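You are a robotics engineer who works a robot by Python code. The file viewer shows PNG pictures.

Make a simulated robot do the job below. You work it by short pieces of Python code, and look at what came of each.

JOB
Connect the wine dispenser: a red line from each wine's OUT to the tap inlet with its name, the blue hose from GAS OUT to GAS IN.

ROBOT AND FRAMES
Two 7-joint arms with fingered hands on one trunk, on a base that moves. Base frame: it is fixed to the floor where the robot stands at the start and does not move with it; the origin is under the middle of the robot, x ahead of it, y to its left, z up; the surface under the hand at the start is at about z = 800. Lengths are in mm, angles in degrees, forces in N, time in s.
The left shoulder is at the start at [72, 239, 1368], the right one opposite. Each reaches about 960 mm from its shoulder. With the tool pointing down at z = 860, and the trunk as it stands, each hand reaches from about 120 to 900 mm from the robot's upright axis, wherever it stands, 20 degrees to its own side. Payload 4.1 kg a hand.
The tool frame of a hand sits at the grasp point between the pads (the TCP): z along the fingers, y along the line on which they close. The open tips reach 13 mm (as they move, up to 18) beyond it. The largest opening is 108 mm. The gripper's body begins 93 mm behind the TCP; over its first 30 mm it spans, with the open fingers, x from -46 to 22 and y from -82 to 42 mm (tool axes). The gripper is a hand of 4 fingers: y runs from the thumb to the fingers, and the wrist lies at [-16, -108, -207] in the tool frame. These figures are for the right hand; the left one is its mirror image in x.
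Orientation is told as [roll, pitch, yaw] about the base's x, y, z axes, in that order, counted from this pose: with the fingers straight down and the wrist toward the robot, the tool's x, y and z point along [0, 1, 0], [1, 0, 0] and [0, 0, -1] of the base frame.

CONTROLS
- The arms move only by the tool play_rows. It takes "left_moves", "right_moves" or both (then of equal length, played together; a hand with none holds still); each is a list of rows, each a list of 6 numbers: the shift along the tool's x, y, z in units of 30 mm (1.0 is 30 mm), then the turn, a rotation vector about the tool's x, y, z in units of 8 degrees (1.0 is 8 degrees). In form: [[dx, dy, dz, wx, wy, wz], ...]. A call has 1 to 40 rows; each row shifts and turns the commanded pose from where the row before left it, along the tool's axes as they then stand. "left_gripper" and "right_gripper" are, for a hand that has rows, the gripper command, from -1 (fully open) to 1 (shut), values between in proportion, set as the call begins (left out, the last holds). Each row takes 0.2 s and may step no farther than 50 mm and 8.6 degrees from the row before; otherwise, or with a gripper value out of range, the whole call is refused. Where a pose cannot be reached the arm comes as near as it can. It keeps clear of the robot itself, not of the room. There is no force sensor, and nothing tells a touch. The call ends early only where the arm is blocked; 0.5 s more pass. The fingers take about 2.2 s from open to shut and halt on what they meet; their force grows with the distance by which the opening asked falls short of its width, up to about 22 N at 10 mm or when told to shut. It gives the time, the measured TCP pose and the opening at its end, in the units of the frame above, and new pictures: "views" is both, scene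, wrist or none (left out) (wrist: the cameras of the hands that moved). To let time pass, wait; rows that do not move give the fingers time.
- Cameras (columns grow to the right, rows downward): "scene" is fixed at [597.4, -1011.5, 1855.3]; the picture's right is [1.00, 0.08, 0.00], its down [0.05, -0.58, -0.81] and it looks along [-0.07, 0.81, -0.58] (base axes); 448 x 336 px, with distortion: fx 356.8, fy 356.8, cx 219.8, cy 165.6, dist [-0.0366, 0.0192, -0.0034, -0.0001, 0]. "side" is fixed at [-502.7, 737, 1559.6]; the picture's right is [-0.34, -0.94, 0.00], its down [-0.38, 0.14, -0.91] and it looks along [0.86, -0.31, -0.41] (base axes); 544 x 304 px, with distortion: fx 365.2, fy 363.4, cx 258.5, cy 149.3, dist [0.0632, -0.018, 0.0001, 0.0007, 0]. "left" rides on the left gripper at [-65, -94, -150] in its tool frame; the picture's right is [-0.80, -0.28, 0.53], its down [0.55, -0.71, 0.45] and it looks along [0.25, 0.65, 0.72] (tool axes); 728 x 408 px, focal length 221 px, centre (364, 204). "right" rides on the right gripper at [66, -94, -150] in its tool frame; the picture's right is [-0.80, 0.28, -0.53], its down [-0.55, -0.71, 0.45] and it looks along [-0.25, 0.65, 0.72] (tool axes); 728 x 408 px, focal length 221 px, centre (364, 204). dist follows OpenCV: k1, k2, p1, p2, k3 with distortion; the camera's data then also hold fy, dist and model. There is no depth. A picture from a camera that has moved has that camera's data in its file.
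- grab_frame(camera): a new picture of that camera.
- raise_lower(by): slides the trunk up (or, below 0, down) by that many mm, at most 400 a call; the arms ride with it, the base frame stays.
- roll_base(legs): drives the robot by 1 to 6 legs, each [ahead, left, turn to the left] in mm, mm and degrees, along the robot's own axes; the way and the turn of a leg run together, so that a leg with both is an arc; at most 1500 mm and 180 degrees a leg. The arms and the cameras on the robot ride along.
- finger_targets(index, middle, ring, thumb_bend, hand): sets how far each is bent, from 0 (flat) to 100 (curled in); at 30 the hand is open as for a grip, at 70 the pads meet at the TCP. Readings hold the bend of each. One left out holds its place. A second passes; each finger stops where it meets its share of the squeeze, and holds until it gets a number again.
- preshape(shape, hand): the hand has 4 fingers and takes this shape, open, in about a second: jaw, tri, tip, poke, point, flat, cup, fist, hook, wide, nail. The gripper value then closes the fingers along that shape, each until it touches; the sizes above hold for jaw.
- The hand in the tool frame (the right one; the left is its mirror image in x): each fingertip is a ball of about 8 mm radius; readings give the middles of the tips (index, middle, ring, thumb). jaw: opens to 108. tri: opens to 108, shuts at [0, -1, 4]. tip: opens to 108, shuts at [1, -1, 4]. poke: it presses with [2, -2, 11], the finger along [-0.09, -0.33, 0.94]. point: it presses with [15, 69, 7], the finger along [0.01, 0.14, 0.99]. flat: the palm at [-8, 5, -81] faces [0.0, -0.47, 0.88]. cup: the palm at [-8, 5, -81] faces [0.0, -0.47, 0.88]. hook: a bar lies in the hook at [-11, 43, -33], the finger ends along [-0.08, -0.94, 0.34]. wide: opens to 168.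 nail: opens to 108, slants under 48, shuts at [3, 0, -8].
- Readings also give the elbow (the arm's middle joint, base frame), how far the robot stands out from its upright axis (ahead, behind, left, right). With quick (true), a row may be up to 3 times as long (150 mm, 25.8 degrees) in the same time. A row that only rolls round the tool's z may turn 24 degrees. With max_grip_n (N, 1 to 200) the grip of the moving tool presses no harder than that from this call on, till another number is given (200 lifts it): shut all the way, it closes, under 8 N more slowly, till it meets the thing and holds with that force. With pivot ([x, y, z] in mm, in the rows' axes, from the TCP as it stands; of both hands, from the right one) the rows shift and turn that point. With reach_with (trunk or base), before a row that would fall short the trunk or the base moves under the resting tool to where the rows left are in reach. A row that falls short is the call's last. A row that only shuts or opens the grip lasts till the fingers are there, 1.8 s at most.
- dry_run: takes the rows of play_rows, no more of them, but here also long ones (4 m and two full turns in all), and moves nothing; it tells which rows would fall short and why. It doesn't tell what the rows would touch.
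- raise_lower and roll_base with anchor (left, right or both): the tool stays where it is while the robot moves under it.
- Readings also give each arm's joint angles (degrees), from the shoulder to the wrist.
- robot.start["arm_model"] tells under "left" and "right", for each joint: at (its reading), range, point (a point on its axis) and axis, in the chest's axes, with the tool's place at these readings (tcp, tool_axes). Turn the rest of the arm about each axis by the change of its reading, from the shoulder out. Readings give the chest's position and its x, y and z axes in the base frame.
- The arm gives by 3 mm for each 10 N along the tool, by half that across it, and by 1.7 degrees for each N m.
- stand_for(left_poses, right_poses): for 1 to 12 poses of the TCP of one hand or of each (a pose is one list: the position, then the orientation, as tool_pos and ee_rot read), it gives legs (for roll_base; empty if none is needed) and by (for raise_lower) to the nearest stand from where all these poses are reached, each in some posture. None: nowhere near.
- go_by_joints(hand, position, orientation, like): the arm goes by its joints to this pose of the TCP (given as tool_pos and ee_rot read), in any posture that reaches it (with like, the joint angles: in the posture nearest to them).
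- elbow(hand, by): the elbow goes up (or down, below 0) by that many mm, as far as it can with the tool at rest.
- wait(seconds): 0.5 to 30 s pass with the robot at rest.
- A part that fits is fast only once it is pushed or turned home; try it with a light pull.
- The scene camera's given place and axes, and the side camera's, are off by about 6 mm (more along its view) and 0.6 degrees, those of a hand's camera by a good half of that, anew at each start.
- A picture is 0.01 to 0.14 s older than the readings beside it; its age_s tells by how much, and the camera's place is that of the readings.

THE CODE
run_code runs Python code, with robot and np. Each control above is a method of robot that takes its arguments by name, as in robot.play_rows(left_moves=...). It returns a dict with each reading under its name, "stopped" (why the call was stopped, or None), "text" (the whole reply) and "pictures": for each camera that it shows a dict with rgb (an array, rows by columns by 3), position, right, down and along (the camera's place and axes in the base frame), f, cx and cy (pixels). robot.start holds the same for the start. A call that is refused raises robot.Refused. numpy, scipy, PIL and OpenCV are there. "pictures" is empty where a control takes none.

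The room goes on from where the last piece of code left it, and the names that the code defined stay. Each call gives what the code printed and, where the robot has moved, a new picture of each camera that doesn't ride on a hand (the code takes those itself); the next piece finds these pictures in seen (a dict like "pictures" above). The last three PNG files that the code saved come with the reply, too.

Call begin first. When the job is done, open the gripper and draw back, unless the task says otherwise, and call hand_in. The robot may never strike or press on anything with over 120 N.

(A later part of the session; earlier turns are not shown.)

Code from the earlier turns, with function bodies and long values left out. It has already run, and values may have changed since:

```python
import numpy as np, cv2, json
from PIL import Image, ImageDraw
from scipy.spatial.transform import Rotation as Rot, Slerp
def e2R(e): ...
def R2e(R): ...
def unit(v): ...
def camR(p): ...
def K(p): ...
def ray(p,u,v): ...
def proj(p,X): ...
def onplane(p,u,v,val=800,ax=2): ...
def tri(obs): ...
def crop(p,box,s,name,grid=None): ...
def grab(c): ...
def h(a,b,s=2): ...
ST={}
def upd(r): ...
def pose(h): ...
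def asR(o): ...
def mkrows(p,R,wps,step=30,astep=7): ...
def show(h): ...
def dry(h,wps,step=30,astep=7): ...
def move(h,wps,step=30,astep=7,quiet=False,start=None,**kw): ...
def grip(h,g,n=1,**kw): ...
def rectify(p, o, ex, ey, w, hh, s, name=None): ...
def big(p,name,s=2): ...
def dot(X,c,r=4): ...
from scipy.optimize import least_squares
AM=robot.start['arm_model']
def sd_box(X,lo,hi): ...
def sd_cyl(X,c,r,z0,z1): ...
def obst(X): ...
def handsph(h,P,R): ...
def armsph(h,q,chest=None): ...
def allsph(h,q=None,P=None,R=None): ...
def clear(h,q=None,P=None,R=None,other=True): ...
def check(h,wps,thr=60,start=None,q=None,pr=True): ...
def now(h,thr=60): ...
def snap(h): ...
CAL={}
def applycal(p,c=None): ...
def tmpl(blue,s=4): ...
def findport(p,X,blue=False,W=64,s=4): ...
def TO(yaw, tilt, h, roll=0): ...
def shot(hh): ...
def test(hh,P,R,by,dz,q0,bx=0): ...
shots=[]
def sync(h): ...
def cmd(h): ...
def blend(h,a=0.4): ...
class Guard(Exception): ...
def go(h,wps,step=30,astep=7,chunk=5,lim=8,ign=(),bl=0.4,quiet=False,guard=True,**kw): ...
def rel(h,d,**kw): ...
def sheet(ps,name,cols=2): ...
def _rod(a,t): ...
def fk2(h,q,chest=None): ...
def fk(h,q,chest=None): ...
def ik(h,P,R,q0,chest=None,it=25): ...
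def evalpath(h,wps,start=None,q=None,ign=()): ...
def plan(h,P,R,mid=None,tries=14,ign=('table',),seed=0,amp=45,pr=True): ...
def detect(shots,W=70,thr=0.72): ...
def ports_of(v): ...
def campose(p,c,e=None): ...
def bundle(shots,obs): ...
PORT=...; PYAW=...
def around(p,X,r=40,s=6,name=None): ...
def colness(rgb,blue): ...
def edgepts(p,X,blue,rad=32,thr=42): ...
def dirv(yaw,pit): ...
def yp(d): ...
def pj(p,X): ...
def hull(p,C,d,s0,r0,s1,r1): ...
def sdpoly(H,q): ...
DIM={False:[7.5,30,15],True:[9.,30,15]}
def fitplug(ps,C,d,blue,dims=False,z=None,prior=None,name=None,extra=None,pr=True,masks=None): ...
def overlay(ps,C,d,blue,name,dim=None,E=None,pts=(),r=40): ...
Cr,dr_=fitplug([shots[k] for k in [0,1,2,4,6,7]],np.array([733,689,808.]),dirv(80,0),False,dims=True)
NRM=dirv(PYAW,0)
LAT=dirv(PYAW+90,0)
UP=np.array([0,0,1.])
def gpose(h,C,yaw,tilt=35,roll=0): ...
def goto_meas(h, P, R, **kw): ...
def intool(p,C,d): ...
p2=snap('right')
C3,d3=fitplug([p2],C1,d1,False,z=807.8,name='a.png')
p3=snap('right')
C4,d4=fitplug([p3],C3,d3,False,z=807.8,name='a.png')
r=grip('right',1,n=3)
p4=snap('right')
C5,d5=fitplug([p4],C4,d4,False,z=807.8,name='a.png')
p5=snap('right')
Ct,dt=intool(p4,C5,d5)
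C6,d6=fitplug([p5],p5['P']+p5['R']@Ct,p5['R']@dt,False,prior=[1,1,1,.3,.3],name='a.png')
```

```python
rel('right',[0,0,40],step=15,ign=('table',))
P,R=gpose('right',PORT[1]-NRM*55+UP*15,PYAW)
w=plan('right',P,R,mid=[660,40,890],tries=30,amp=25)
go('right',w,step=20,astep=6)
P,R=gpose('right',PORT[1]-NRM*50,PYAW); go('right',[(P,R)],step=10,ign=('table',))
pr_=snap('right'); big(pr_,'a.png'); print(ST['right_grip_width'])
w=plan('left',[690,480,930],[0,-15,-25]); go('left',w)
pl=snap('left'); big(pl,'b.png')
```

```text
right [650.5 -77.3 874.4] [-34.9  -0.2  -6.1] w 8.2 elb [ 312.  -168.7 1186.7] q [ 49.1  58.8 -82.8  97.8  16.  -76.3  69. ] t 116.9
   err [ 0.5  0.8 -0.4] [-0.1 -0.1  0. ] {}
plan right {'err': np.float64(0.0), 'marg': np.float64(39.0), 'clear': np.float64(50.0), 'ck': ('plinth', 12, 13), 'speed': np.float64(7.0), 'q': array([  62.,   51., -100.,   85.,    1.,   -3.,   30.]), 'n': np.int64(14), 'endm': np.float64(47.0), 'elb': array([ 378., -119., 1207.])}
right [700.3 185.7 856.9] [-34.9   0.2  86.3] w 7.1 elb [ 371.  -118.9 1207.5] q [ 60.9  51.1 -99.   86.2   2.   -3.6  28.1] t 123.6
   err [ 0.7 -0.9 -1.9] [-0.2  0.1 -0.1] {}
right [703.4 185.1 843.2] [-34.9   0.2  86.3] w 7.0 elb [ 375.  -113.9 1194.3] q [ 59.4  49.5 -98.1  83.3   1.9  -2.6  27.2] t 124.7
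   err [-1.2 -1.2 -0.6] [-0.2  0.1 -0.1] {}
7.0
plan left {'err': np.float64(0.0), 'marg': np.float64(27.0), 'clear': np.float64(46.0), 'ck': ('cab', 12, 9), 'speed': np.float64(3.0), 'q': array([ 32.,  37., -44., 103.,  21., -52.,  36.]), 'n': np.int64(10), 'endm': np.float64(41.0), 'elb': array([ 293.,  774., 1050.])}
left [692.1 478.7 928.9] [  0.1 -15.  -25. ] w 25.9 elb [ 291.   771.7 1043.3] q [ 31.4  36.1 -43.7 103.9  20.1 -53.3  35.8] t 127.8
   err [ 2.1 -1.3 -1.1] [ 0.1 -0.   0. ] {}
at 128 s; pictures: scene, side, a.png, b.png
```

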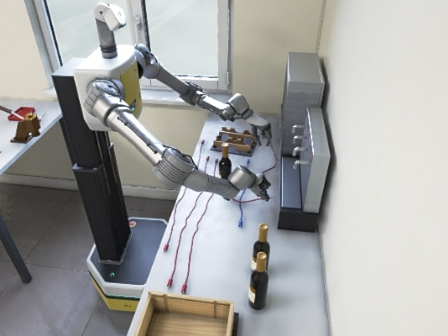

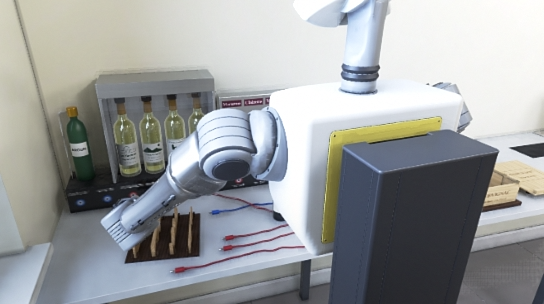

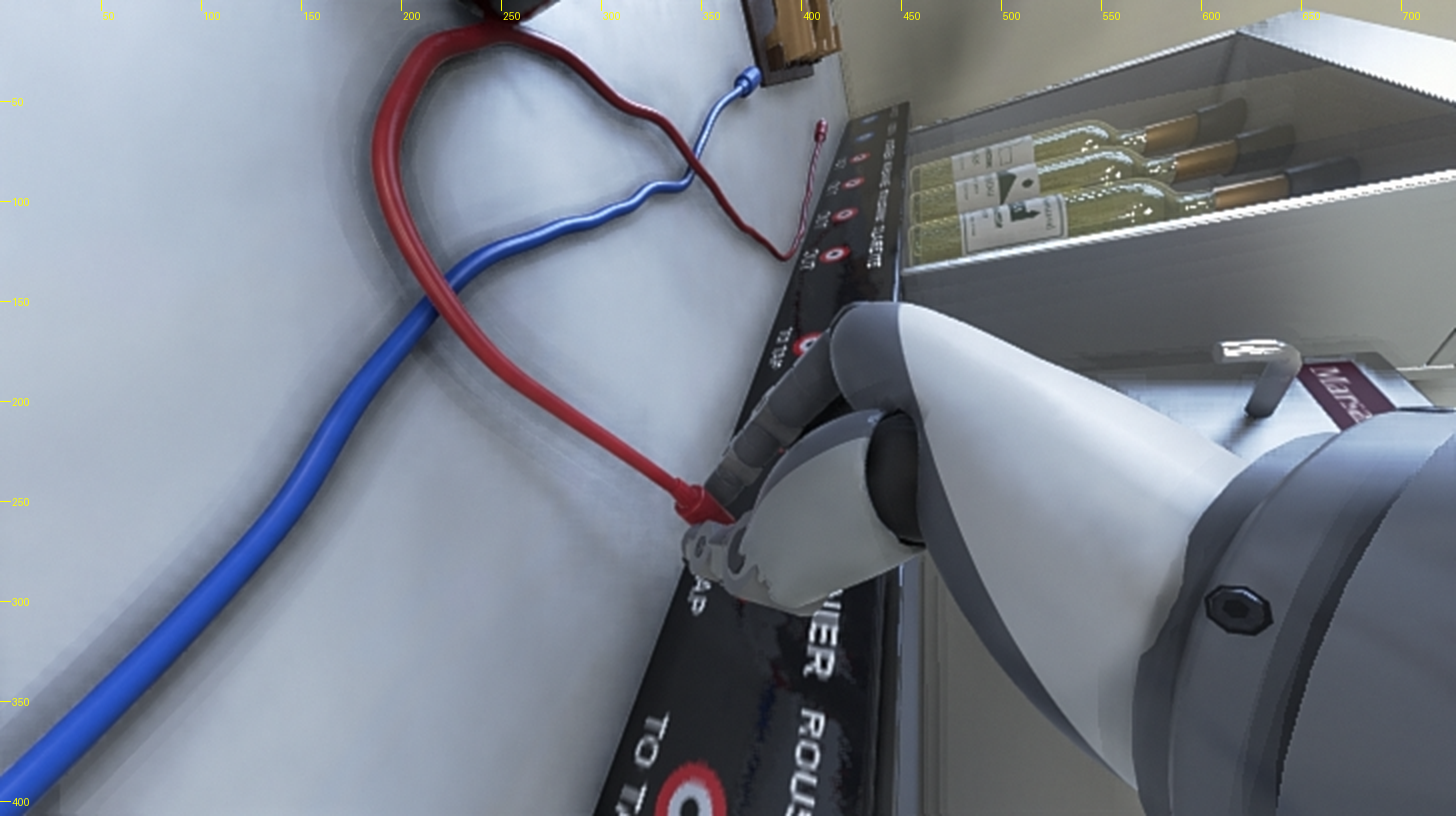

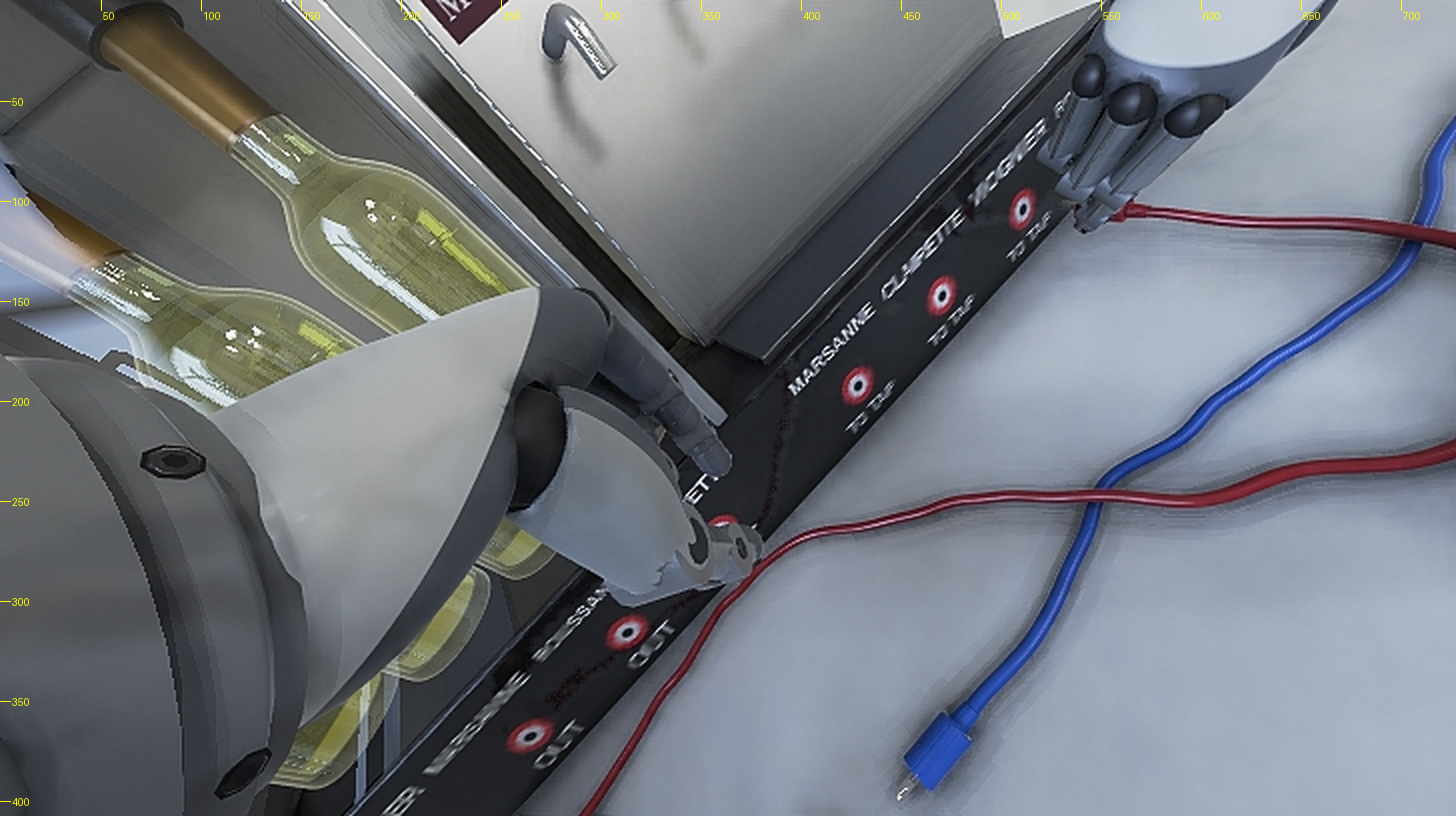

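```python
lib9 = r'''
def refine(p,skip=(),thr=0.75,pr=True):
    ob=[]
    for i,X in enumerate(PORT):
        if i in skip or np.linalg.norm(X-p['position'])>520: continue
        r=findport(p,X,i>=8,46)
        if r and r[1]>thr: ob.append((i,r[0],r[1]))
    if not ob:
        if pr: print('refine: no ports'); 
        return p
    c=CAL[p['h']]; p.setdefault('P0',p['P'].copy()); p.setdefault('R0',p['R'].copy()); p['P']=p['P0']
    def f(e):
        pos,M,ff=campose(p,c,e); r=[]
        for i,uv,sc in ob:
            k=(PORT[i]-pos)@M; r+=list((k[:2]/k[2]*ff+[364,204]-uv)/(0.15 if sc>.85 else .4))
        return np.r_[r,e/[.9,.9,.9,.15,.15,.15]]
    s=least_squares(f,np.zeros(6),loss='soft_l1',f_scale=2); e=s.x
    pos,M,ff=campose(p,c,e); p['position']=pos; p['right'],p['down'],p['along']=M.T
    p['P']=p['P0']+e[:3]; p['R']=cv2.Rodrigues(np.radians(e[3:]))[0]@p['R0']
    if pr: print('refine',p['h'],[(i,round(sc,2)) for i,_,sc in ob],'e',e.round(1),'res',np.abs(s.fun[:-6]).max().round(1))
    return p
def pan(v): v=np.array(v); return np.array([v@NRM,v@LAT,v[2]])
'''
open('lib9.py','w').write(lib9); exec(lib9)
refine(pr_); refine(pl)
Ct,dt=intool(p5,C6,d6)
C=pr_['P']+pr_['R']@Ct; d=pr_['R']@dt
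overlay([pr_,pl],C,d,False,'a.png',r=30)
```

```text
refine right [(4, 0.9)] e [ 0.4 -0.3 -0.2 -0.   0.  -0.1] res 0.2
refine left [(1, 0.95), (2, 0.95), (3, 0.95), (5, 0.94), (6, 0.96)] e [-1.  -1.2 -0.5 -0.   0.1 -0.1] res 0.8
at 128 s; pictures: a.png
```

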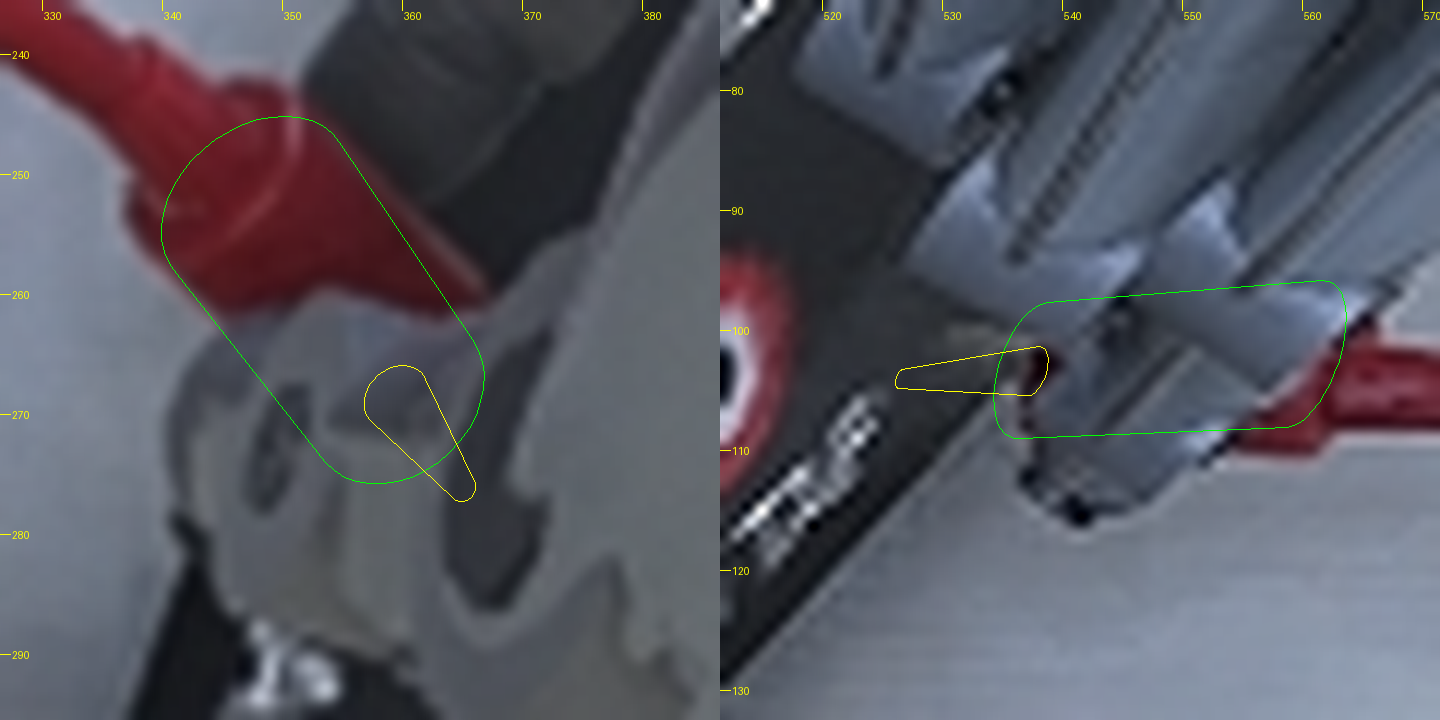

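```python
r=grip('right',1,n=4,max_grip_n=200); print(r['right_grip_width'],r['right_fingertips'])
pr2=snap('right')
lib10 = r'''
_M=np.zeros((408,728),np.uint8)
cv2.fillPoly(_M,[np.array([(0,165),(110,195),(265,132),(310,135),(378,222),(395,262),(395,300),(310,318),(262,290),(165,375),(150,408),(0,408)])],1)
HMASK={'left':_M>0,'right':_M[:,::-1]>0}
def camof(h,P,R):
    s=1 if h=='right' else -1
    M=R@np.array([[-.8,.28*s,-.53*s],[-.55*s,-.71,.45],[-.25*s,.65,.72]]).T
    return P+R@np.array([66*s,-94,-150.]),M
def viewsearch(h,X,vdir,dist=(170,320),n=4000,cone=14,keep=6,minclear=22,seed=0,q0=None):
    rng=np.random.default_rng(seed); out=[]; s=1 if h=='right' else -1
    o='left' if h=='right' else 'right'; X2,r2=allsph(o); p0,Ra=cmd(h); q0=np.array(ST[h+'_joint angles']) if q0 is None else q0
    rg=np.array(AM[h]['range']); cand=[]
    for k in range(n):
        v=unit(unit(vdir)+rng.normal(size=3)*np.radians(cone)/1.5); D=rng.uniform(*dist); c=X+v*D
        R=e2R([rng.uniform(-60,60),rng.uniform(-60,45),rng.uniform(-100,100)]); P=c-R@np.array([66*s,-94,-150.])
        _,M=camof(h,P,R); t=(X-c)@M
        if t[2]<40: continue
        u=t[:2]/t[2]*221+[364,204]
        if not(50<u[0]<678 and 40<u[1]<368): continue
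        if HMASK[h][int(u[1])-25:int(u[1])+25,int(u[0])-30:int(u[0])+30].any(): continue
        S,r=handsph(h,P,R); cl=min((v_-r).min() for v_ in obst(S).values()); cl=min(cl,(np.linalg.norm(S[:,None]-X2[None],axis=2)-r2[None]-r[:,None]).min())
        if cl<minclear or P[2]<870: continue
        ang=np.degrees(Rot.from_matrix(R@Ra.T).magnitude())
        cand.append((-t[2]/5-np.degrees(np.arccos(v@unit(vdir)))*1.2-ang*.15+min(cl,45)*.4,P,R,u,v,D))
    cand.sort(key=lambda c:-c[0])
    for sc,P,R,u,v,D in cand[:40]:
        q,e=ik(h,P,R,q0,it=60); m=np.minimum(q-rg[:,0],rg[:,1]-q).min()
        cl=min(v_[0] for v_ in clear(h,q,P,R).values())
        if e<1 and m>12 and cl>minclear:
            out.append((P,R)); print(round(sc),P.round(),R2e(R).round(),'px',u.round(),'v',v.round(2)*100,'D',round(D),'cl',round(cl),'m',round(m))
            if len(out)>=keep: break
    return out
'''
open('lib10.py','w').write(lib10); exec(lib10)
overlay([pr_,pr2],C,d,False,'a.png',r=30)
rel('right',-NRM*50+UP*0,step=12)
X=pose('right')[0]+NRM*15
o=viewsearch('left',X,[0.25,0.75,0.6],n=20000)
print(); o2=viewsearch('left',X,[0.0,0.95,0.25],n=20000)
```

```text
6.4 [[1.3, 11.8, 5.0], [-8.8, -2.8, -63.1], [-27.0, -4.9, -70.0], [-0.4, -12.6, 3.0]]
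right [652.9 190.2 846. ] [-34.9   0.1  86.3] w 6.3 elb [ 351.3 -135.4 1192.1] q [ 55.7  53.5 -95.9  94.1  -2.   -9.7  27.5] t 130.9
   err [-1.3  1.2  2.4] [-0.   0.1 -0. ] {}
-46 [812. 225. 904.] [ 41.  -2. -94.] px [486.  54.] v [ 1. 75. 66.] D 188 cl 26 m 36
-47 [654. 431. 877.] [-6. 45. 42.] px [639. 281.] v [16. 74. 66.] D 318 cl 31 m 13
-55 [747. 187. 976.] [ 23. -45. -95.] px [588. 304.] v [-13.  72.  68.] D 211 cl 25 m 41
-57 [765. 306. 885.] [ -6. -15. -28.] px [577. 213.] v [-19.  62.  76.] D 219 cl 25 m 38
-57 [762. 216. 919.] [ 24. -23. -94.] px [499. 188.] v [-8. 76. 64.] D 215 cl 31 m 20
-59 [797. 281. 938.] [ 55. -11. -98.] px [466.  52.] v [-7. 89. 45.] D 238 cl 41 m 48

-36 [801. 334. 946.] [ 46. -51. -81.] px [673.  57.] v [-15.  95.  27.] D 232 cl 23 m 34
-40 [759. 276. 960.] [  57.  -53. -100.] px [609. 168.] v [-27.  93.  27.] D 206 cl 41 m 35
-45 [772. 321. 971.] [ 48. -48. -88.] px [627. 131.] v [-21.  91.  36.] D 251 cl 33 m 43
-47 [781. 271. 935.] [ 56. -15. -94.] px [480.  67.] v [-19.  88.  43.] D 215 cl 41 m 44
-47 [763. 322. 989.] [ 46. -50. -99.] px [607. 181.] v [-14.  91.  38.] D 284 cl 37 m 52
-48 [754. 244. 959.] [ 50. -35. -99.] px [551. 168.] v [-25.  85.  46.] D 213 cl 49 m 44
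at 131 s; pictures: scene, side, a.png
```

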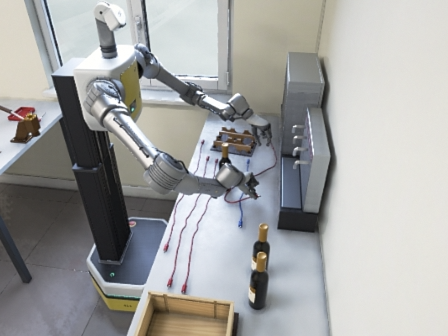

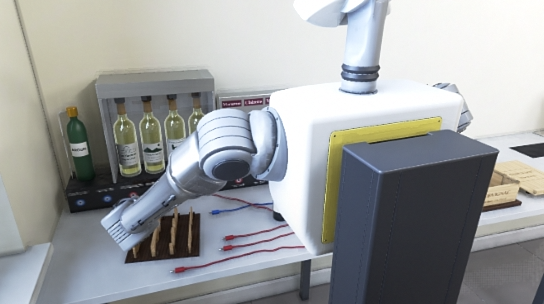

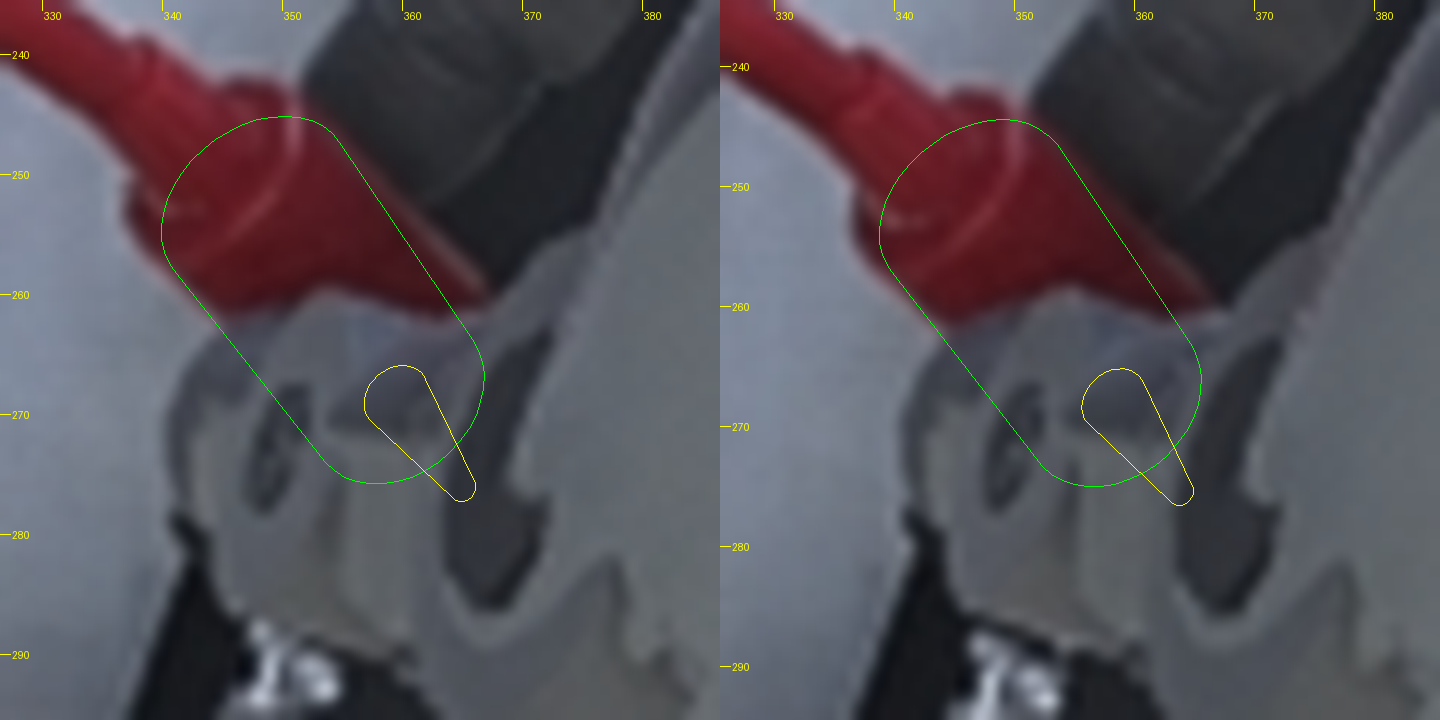

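```python
_hs=handsph
def handsph(h,P,R):
    S,r=_hs(h,P,R); t=np.array(ST[h+'_fingertips'])[[0,3]]
    return np.r_[S,t@R.T+P],np.r_[r,8,8]
o=viewsearch('left',X,[0.2,0.8,0.55],n=60000,dist=(200,330),seed=1,cone=10,keep=8)
for P,R in o[:4]:
    w=plan('left',P,R,tries=12)
```

```text
-42 [633. 425. 872.] [-4. 44. 21.] px [665. 147.] v [ 8. 70. 71.] D 284 cl 44 m 14
-48 [618. 458. 874.] [-11.  43.  19.] px [671. 146.] v [ 0. 77. 64.] D 325 cl 39 m 17
-49 [651. 411. 872.] [-15.  43.  43.] px [592. 301.] v [10. 74. 66.] D 315 cl 47 m 17
-51 [678. 388. 871.] [-19.  28.  38.] px [591. 329.] v [ 5. 66. 75.] D 284 cl 48 m 25
-54 [667. 418. 874.] [-27.  28.  41.] px [595. 355.] v [-4. 73. 68.] D 318 cl 53 m 27
-56 [638. 434. 889.] [-16.  32.  30.] px [633. 245.] v [-5. 70. 71.] D 325 cl 64 m 18
-56 [654. 383. 871.] [-27.  39.  10.] px [545. 206.] v [ 5. 70. 71.] D 297 cl 43 m 30
-58 [611. 410. 870.] [-27.  43.   5.] px [557. 144.] v [-5. 75. 66.] D 314 cl 45 m 26
plan left {'err': np.float64(0.0), 'marg': np.float64(23.0), 'clear': np.float64(34.0), 'ck': ('cab', 5, 5), 'speed': np.float64(9.0), 'q': array([ 52.,  25., -51.,  75.,  63., -92.,  73.]), 'n': np.int64(14), 'endm': np.float64(23.0), 'elb': array([ 399.,  669., 1110.])}
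plan left {'err': np.float64(0.0), 'marg': np.float64(28.0), 'clear': np.float64(39.0), 'ck': ('rack', 12, 13), 'speed': np.float64(10.0), 'q': array([ 47.,  32., -49.,  85.,  64., -87.,  76.]), 'n': np.int64(14), 'endm': np.float64(28.0), 'elb': array([ 370.,  724., 1099.])}
plan left {'err': np.float64(0.0), 'marg': np.float64(23.0), 'clear': np.float64(45.0), 'ck': ('cab', 12, 1), 'speed': np.float64(7.0), 'q': array([ 40.,  20., -35.,  84.,  45., -92.,  97.]), 'n': np.int64(15), 'endm': np.float64(23.0), 'elb': array([ 345.,  662., 1040.])}
plan left {'err': np.float64(0.0), 'marg': np.float64(27.0), 'clear': np.float64(38.0), 'ck': ('cab', 10, 6), 'speed': np.float64(8.0), 'q': array([ 38.,  13., -35.,  84.,  26., -88.,  92.]), 'n': np.int64(14), 'endm': np.float64(27.0), 'elb': array([ 335.,  622., 1022.])}
at 131 s; pictures: none, as the robot has not moved
```

```python
w=plan('left',[660,420,885],[-10,42,40],tries=20); go('left',w)
pl=refine(snap('left')); pr_=refine(snap('right')); big(pl,'b.png')
C=pr_['P']+pr_['R']@Ct; d=dirv(PYAW,10)
C,d=fitplug([pr_,pl],C,d,False); overlay([pr_,pl],C,d,False,'a.png',r=30)
```

```text
plan left {'err': np.float64(0.0), 'marg': np.float64(21.0), 'clear': np.float64(40.0), 'ck': ('cab', 0, 14), 'speed': np.float64(7.0), 'q': array([ 45.,  21., -37.,  80.,  49., -94.,  91.]), 'n': np.int64(15), 'endm': np.float64(21.0), 'elb': array([ 371.,  660., 1068.])}
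left [658.9 420.3 885.5] [-10.3  42.1  39.6] w 25.9 elb [ 369.1  663.8 1060.2] q [ 44.3  21.1 -37.1  81.7  48.9 -95.1  91.7] t 139.1
   err [-1.1  0.3  0.5] [-0.2 -0.1 -0.2] {}
refine left [(1, 0.87), (2, 0.88), (3, 0.9), (4, 0.83), (5, 0.85), (6, 0.8), (7, 0.77)] e [-0.4 -0.7 -0.1  0.1  0.  -0.1] res 0.5
refine right [(1, 0.78), (4, 0.88)] e [-0.2  1.2 -0.5  0.   0.  -0. ] res 0.7
plug [653.3 188.9 835.3] yaw/pitch [-3.3 11.9] r,l [ 6.9 25.5] n [49, 54] med [0.39, 0.35]
at 139 s; pictures: scene, side, b.png, a.png
```

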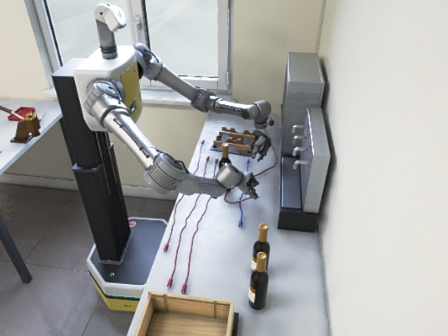

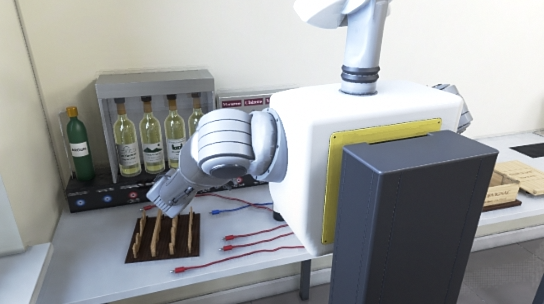

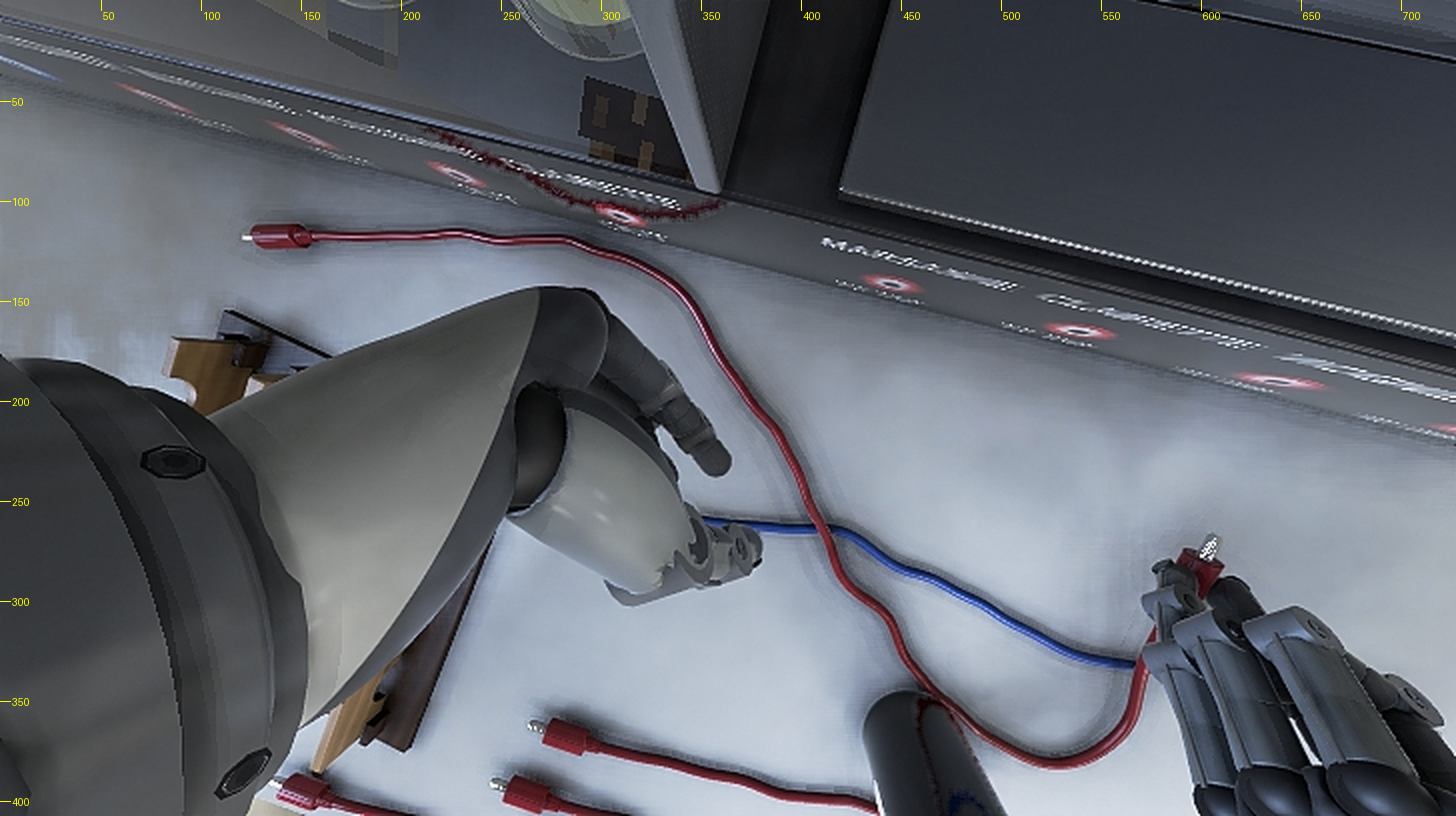

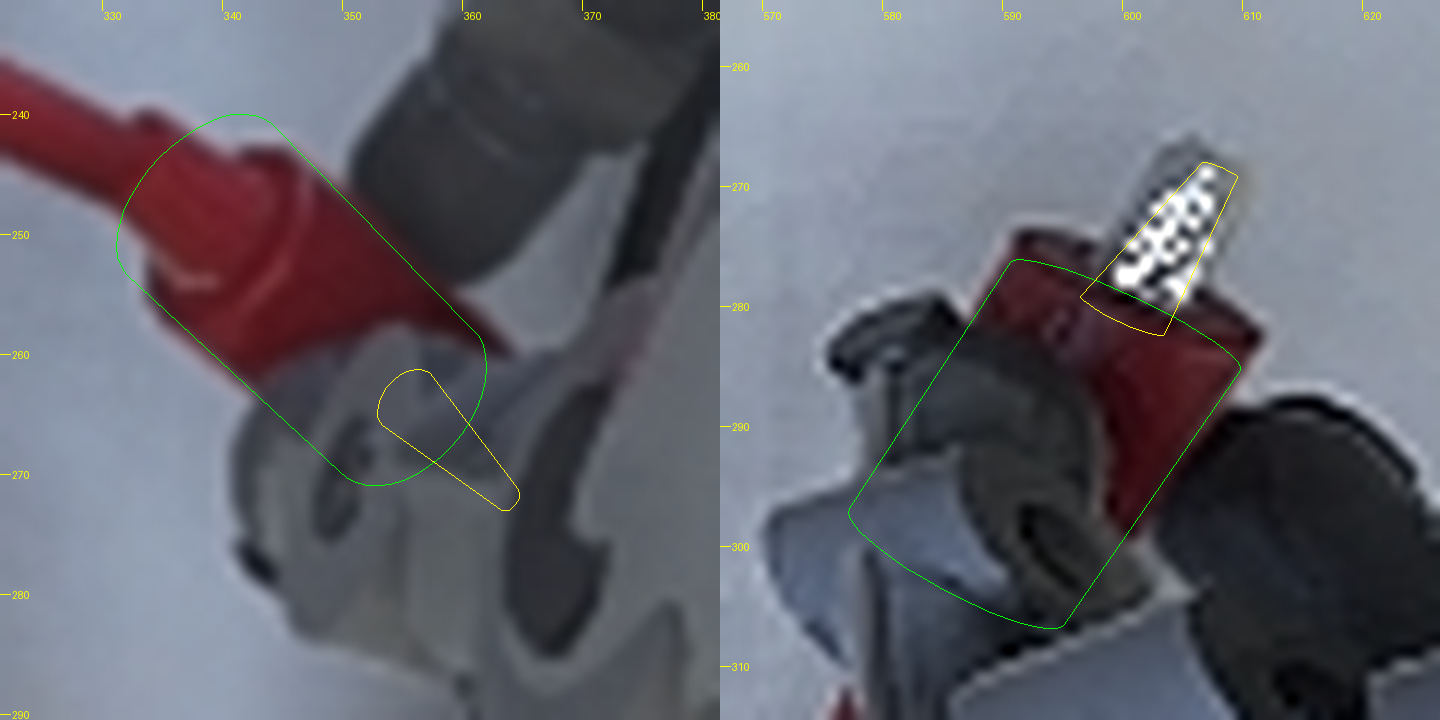

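```python
lib11 = r'''
REL={False:[4.1,3.5,10.],True:[4.8,4.0,10.]}
THR={False:22,True:26}
def fitplug(ps,C,d,blue,dims=False,z=None,prior=None,name=None,extra=None,pr=True,masks=None,tips=None,scs=(4,2,1,.5),r=30):
    D0=np.r_[DIM[blue][:2],REL[blue]]; x=np.r_[C,yp(d),D0]; x00=x.copy(); LP=DIM[blue][2]
    def sds(p,x,q):
        d=dirv(*x[3:5]); L=x[6]/2
        return sdpoly(hull(p,x[:3],d,-L,x[5],L,x[5]),q),sdpoly(hull(p,x[:3],d,-L,x[7],-L-x[9],x[8]),q)
    for sc in scs:
        E=[]
        for k,p in enumerate(ps):
            q=edgepts(p,x[:3],blue,thr=THR[blue]); d=dirv(*x[3:5])
            if len(q):
                sb=np.minimum(*sds(p,x,q)); sr=sdpoly(hull(p,x[:3],d,-x[6]/2-x[9]-1.0,4.2,-x[6]/2-45,6),q)
                keep=(np.abs(sb)<sc*2.2+.4)&(sr>0)
                for X in PORT:
                    if np.linalg.norm(X-x[:3])<130:
                        keep&=~(sdpoly(hull(p,X,NRM,0,15,.1,15),q)<0)|(sb<-99)
                if masks and masks[k] is not None: keep&=masks[k](q)
                q=q[keep]
            E.append(q)
        def f(y):
            x=y if dims else np.r_[y,D0]
            d=dirv(*x[3:5]); r=[np.minimum(*sds(p,x,q))/sc for p,q in zip(ps,E) if len(q)]
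            r=np.concatenate(r) if r else np.zeros(0); r=np.sign(r)*np.sqrt(np.log1p(r*r*2))*np.where(r<0,.8,1)
            pri=list((x[5:]-D0)*0.3)+list((x[:5]-x00[:5])*(.02 if prior is None else np.array(prior)))
            if z is not None: pri+=[(x[2]-z)*8,x[4]*4]
            if tips:
                for p,t in zip(ps,tips):
                    if t is not None: pri+=list((pj(p,x[:3]+d*(x[6]/2+LP))-t)*5/max(1,sc))
            if extra: pri+=list(extra(x[:3],d))
            return np.r_[r,pri]
        s=least_squares(f,x if dims else x[:5],x_scale=[1,1,1,3,3,.5,1,.5,.5,1][:10 if dims else 5]); x=s.x if dims else np.r_[s.x,D0]
    C=x[:3]; d=dirv(*x[3:5])
    if pr: print('plug',C.round(1),'yaw/pitch',x[3:5].round(1),x[5:].round(2) if dims else '','n',[len(q) for q in E],'med',[round(float(np.median(np.abs(np.minimum(*sds(p,x,q))))),2) for p,q in zip(ps,E) if len(q)])
    if name: overlay(ps,C,d,blue,name,dim=[x[5],x[6],LP],E=E,r=r)
    return C,d
def overlay(ps,C,d,blue,name,dim=None,E=None,pts=(),r=30):
    rb,lb,lp=DIM[blue] if dim is None else dim; ims=[]; S=int(720/(2*r)) if len(ps)<=2 else int(500/(2*r)); a0,a1,al=REL[blue]
    for k,p in enumerate(ps):
        im,(x0,y0,s)=around(p,C+d*3,r,S)
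        im=Image.fromarray((255*(np.array(im)/255.)**.75).astype(np.uint8)); dr=ImageDraw.Draw(im)
        T=lambda u:[tuple(v) for v in (np.atleast_2d(u)-[x0,y0]+.5)*s]
        for H,c in [(hull(p,C,d,-lb/2,rb,lb/2,rb),'lime'),(hull(p,C,d,lb/2,2.5,lb/2+lp-2,2.5),'yellow'),(hull(p,C,d,-lb/2,a0,-lb/2-al,a1),'lime')]:
            dr.line(T(np.r_[H,H[:1]]),fill=c)
        if E is not None:
            for u in T(E[k]) if len(E[k]) else []: dr.ellipse([u[0]-1,u[1]-1,u[0]+1,u[1]+1],fill='white')
        for X in list(pts)+[C+d*(lb/2+lp)]:
            u=T(pj(p,np.array(X)))[0]; dr.ellipse([u[0]-3,u[1]-3,u[0]+3,u[1]+3],outline='cyan')
        ims.append(im)
    sheet(ims,name,min(len(ims),3))
'''
open('lib11.py','w').write(lib11); exec(lib11)
Cr,dr_=fitplug([shots[k] for k in [0,1,2,4,6,7]],Cr,dr_,False,dims=True,name='b.png',r=35)
C,d=fitplug([pr_,pl],C+d*3,d,False,tips=[None,(606,266.3)],name='a.png')
print(intool(pr_,C,d),ST['right_grip_width'],ST['right_fingertips'])
```

```text
plug [733.6 689.3 808. ] yaw/pitch [83.5 -0.1] [ 7.3 26.4  4.8  3.2 12.3] n [91, 119, 176, 107, 161, 126] med [0.09, 0.13, 0.16, 0.11, 0.13, 0.09]
plug [654.7 188.3 836.9] yaw/pitch [3.1 8. ]  n [68, 44] med [0.24, 0.25]
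(array([ 3.2, -2.6,  7.7]), array([-0.9,  0.1,  0.4])) 5.9 [[1.9, 10.9, 4.7], [-8.8, -2.8, -63.1], [-27.0, -4.9, -70.0], [-0.2, -12.7, 2.9]]
at 139 s; pictures: b.png, a.png
```

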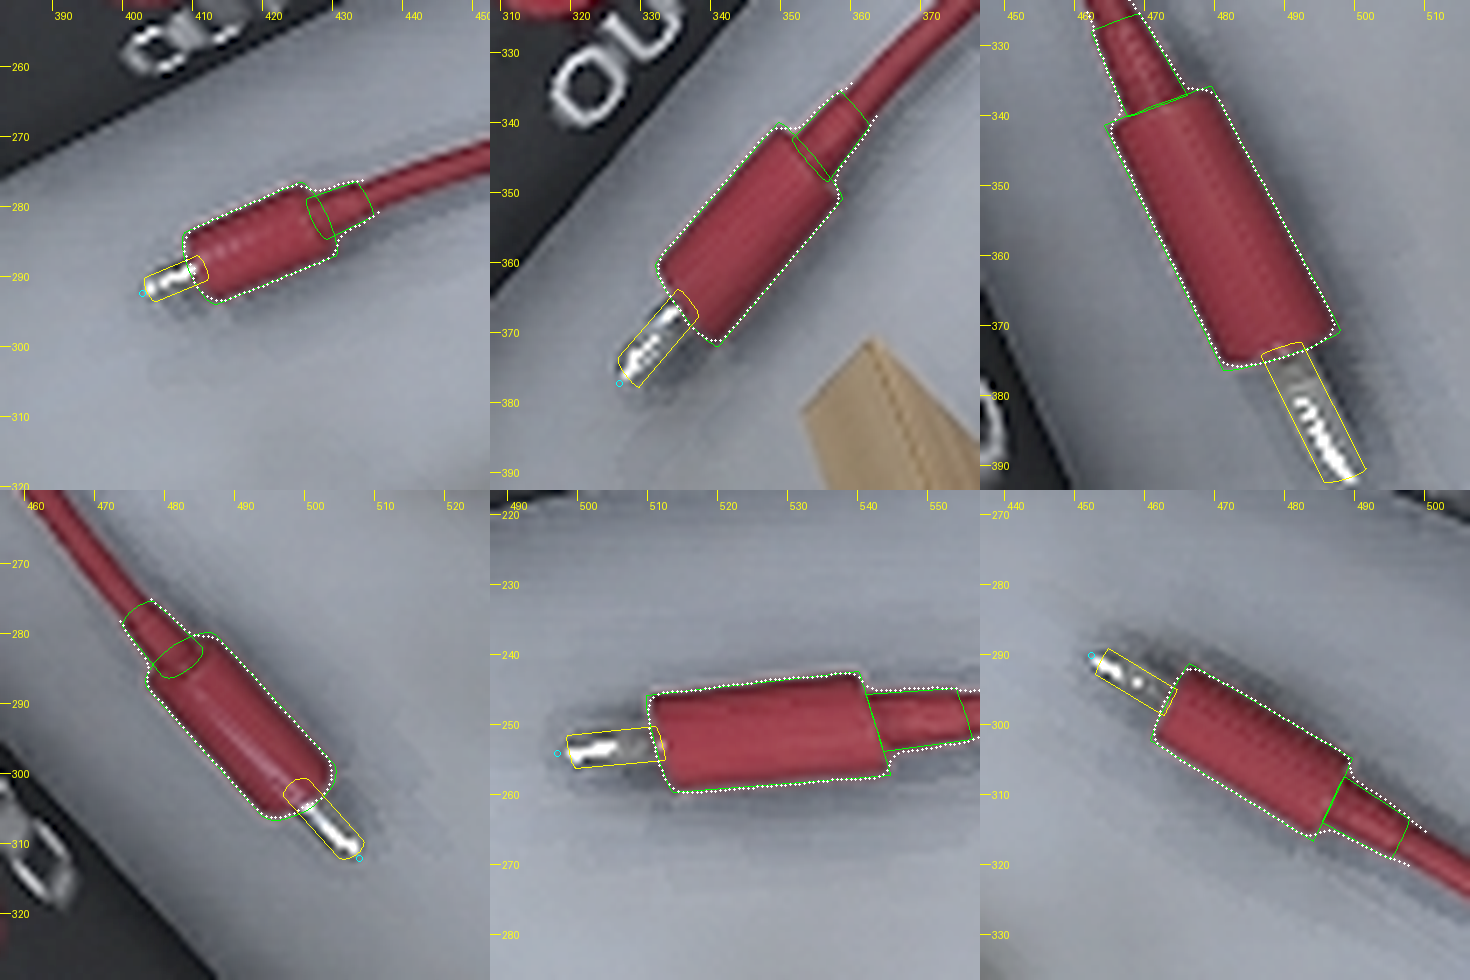

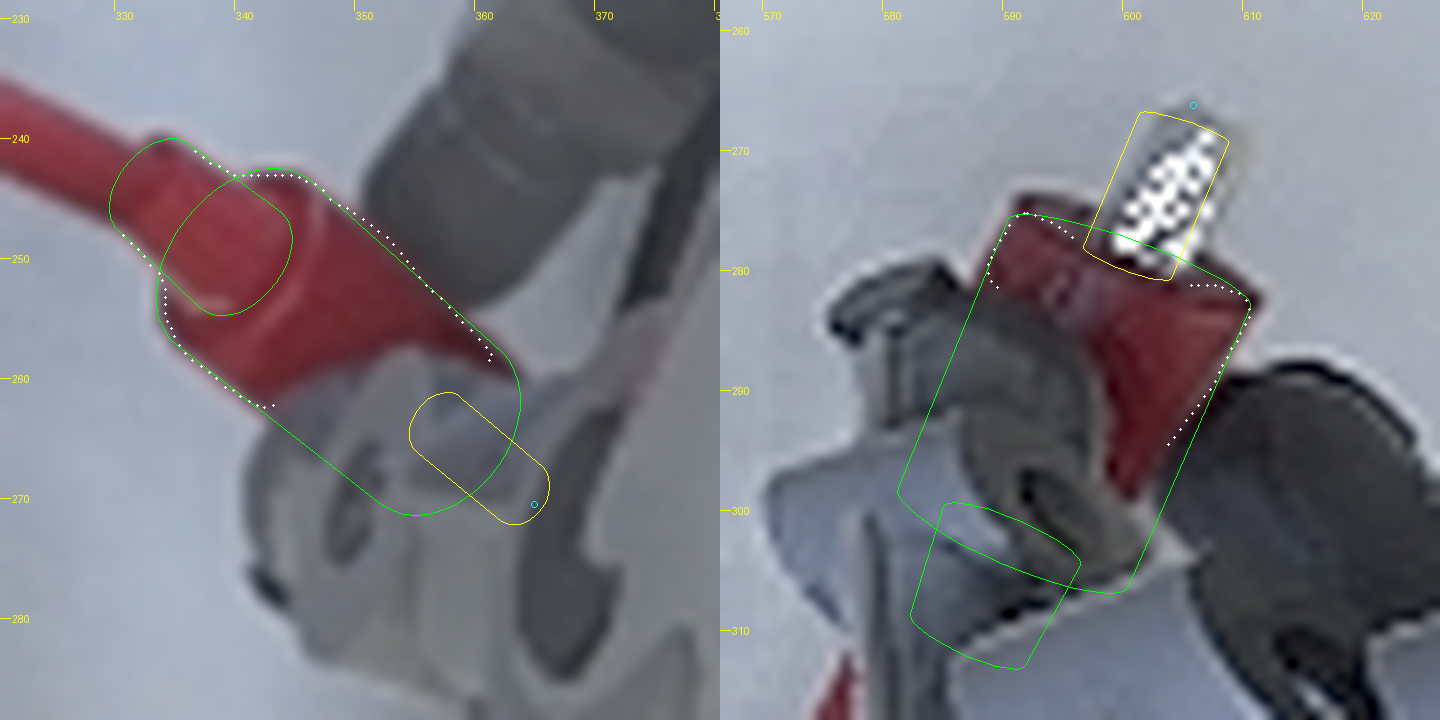

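```python
DIM={False:[7.15,26.1,13.7],True:[7.15,26.1,13.7]}; REL={False:[4.7,3.4,12.],True:[5.0,3.9,12.]}
TIP=26.8
def rot_between(a,b):
    v=np.cross(a,b); s=np.linalg.norm(v); return np.eye(3) if s<1e-9 else Rot.from_rotvec(v/s*np.arctan2(s,a@b)).as_matrix()
def report(C,d,i):
    t=C+d*TIP; print('tip rel port (n,lat,up)',pan(t-PORT[i]).round(1),'yaw err %.1f pitch %.1f'%(yp(d)[0]-PYAW,yp(d)[1]))
def align(h,C,d,i,gap,k=1.0,step=10,dn=None,**kw):
    pc,Rc=cmd(h); pm=pose(h)[0]; t=C+d*TIP
    Q=rot_between(d,NRM if dn is None else dn); Q=Rot.from_rotvec(Rot.from_matrix(Q).as_rotvec()*k).as_matrix()
    T=PORT[i]-NRM*gap
    return go(h,[(pc+(T-t)+(Q-np.eye(3))@(pm-t),Q@Rc)],step=step,astep=4,bl=0,ign=('table','plinth','cab'),**kw)
def look(h,Ct,dt,blue,i,name='a.png',obs=True,**kw):
    global pa,pb
    pa=refine(snap(h),skip=(i,),pr=False); ps=[pa]
    if obs: pb=refine(snap('left' if h=='right' else 'right'),pr=False); ps.append(pb)
    C,d=fitplug(ps,pa['P']+pa['R']@Ct,pa['R']@dt,blue,name=name,**kw); report(C,d,i)
    Ct,dt=intool(pa,C,d); print('in tool',Ct.round(1),dt.round(2)*100,'w',ST[h+'_grip_width'])
    return C,d,Ct,dt
grip('right',1,max_grip_n=7)
Ct,dt=intool(pr_,C,d)
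align('right',C,d,1,14,k=0.8)
C,d,Ct,dt=look('right',Ct,dt,False,1); big(pb,'b.png')
```

```text
right [716.5 185.9 848.3] [-28.6   0.5  81.1] w 0.2 elb [ 400.7  -96.6 1226.6] q [  67.3   48.  -106.7   82.7   11.8   -2.9   32.1] t 142.7
   err [0.8 0.2 1.1] [-0.1 -0.   0.1] {'plinth': (23, 12), 'table': (36, 14)}
plug [716.2 183.6 839.3] yaw/pitch [-2.2  1.7]  n [0, 0] med []
tip rel port (n,lat,up) [-13.3  -0.8  -0.1] yaw err 1.4 pitch 1.7
in tool [ 3.2 -2.6  7.7] [-89.  12.  45.] w 0.2
at 143 s; pictures: scene, side, a.png, b.png
```

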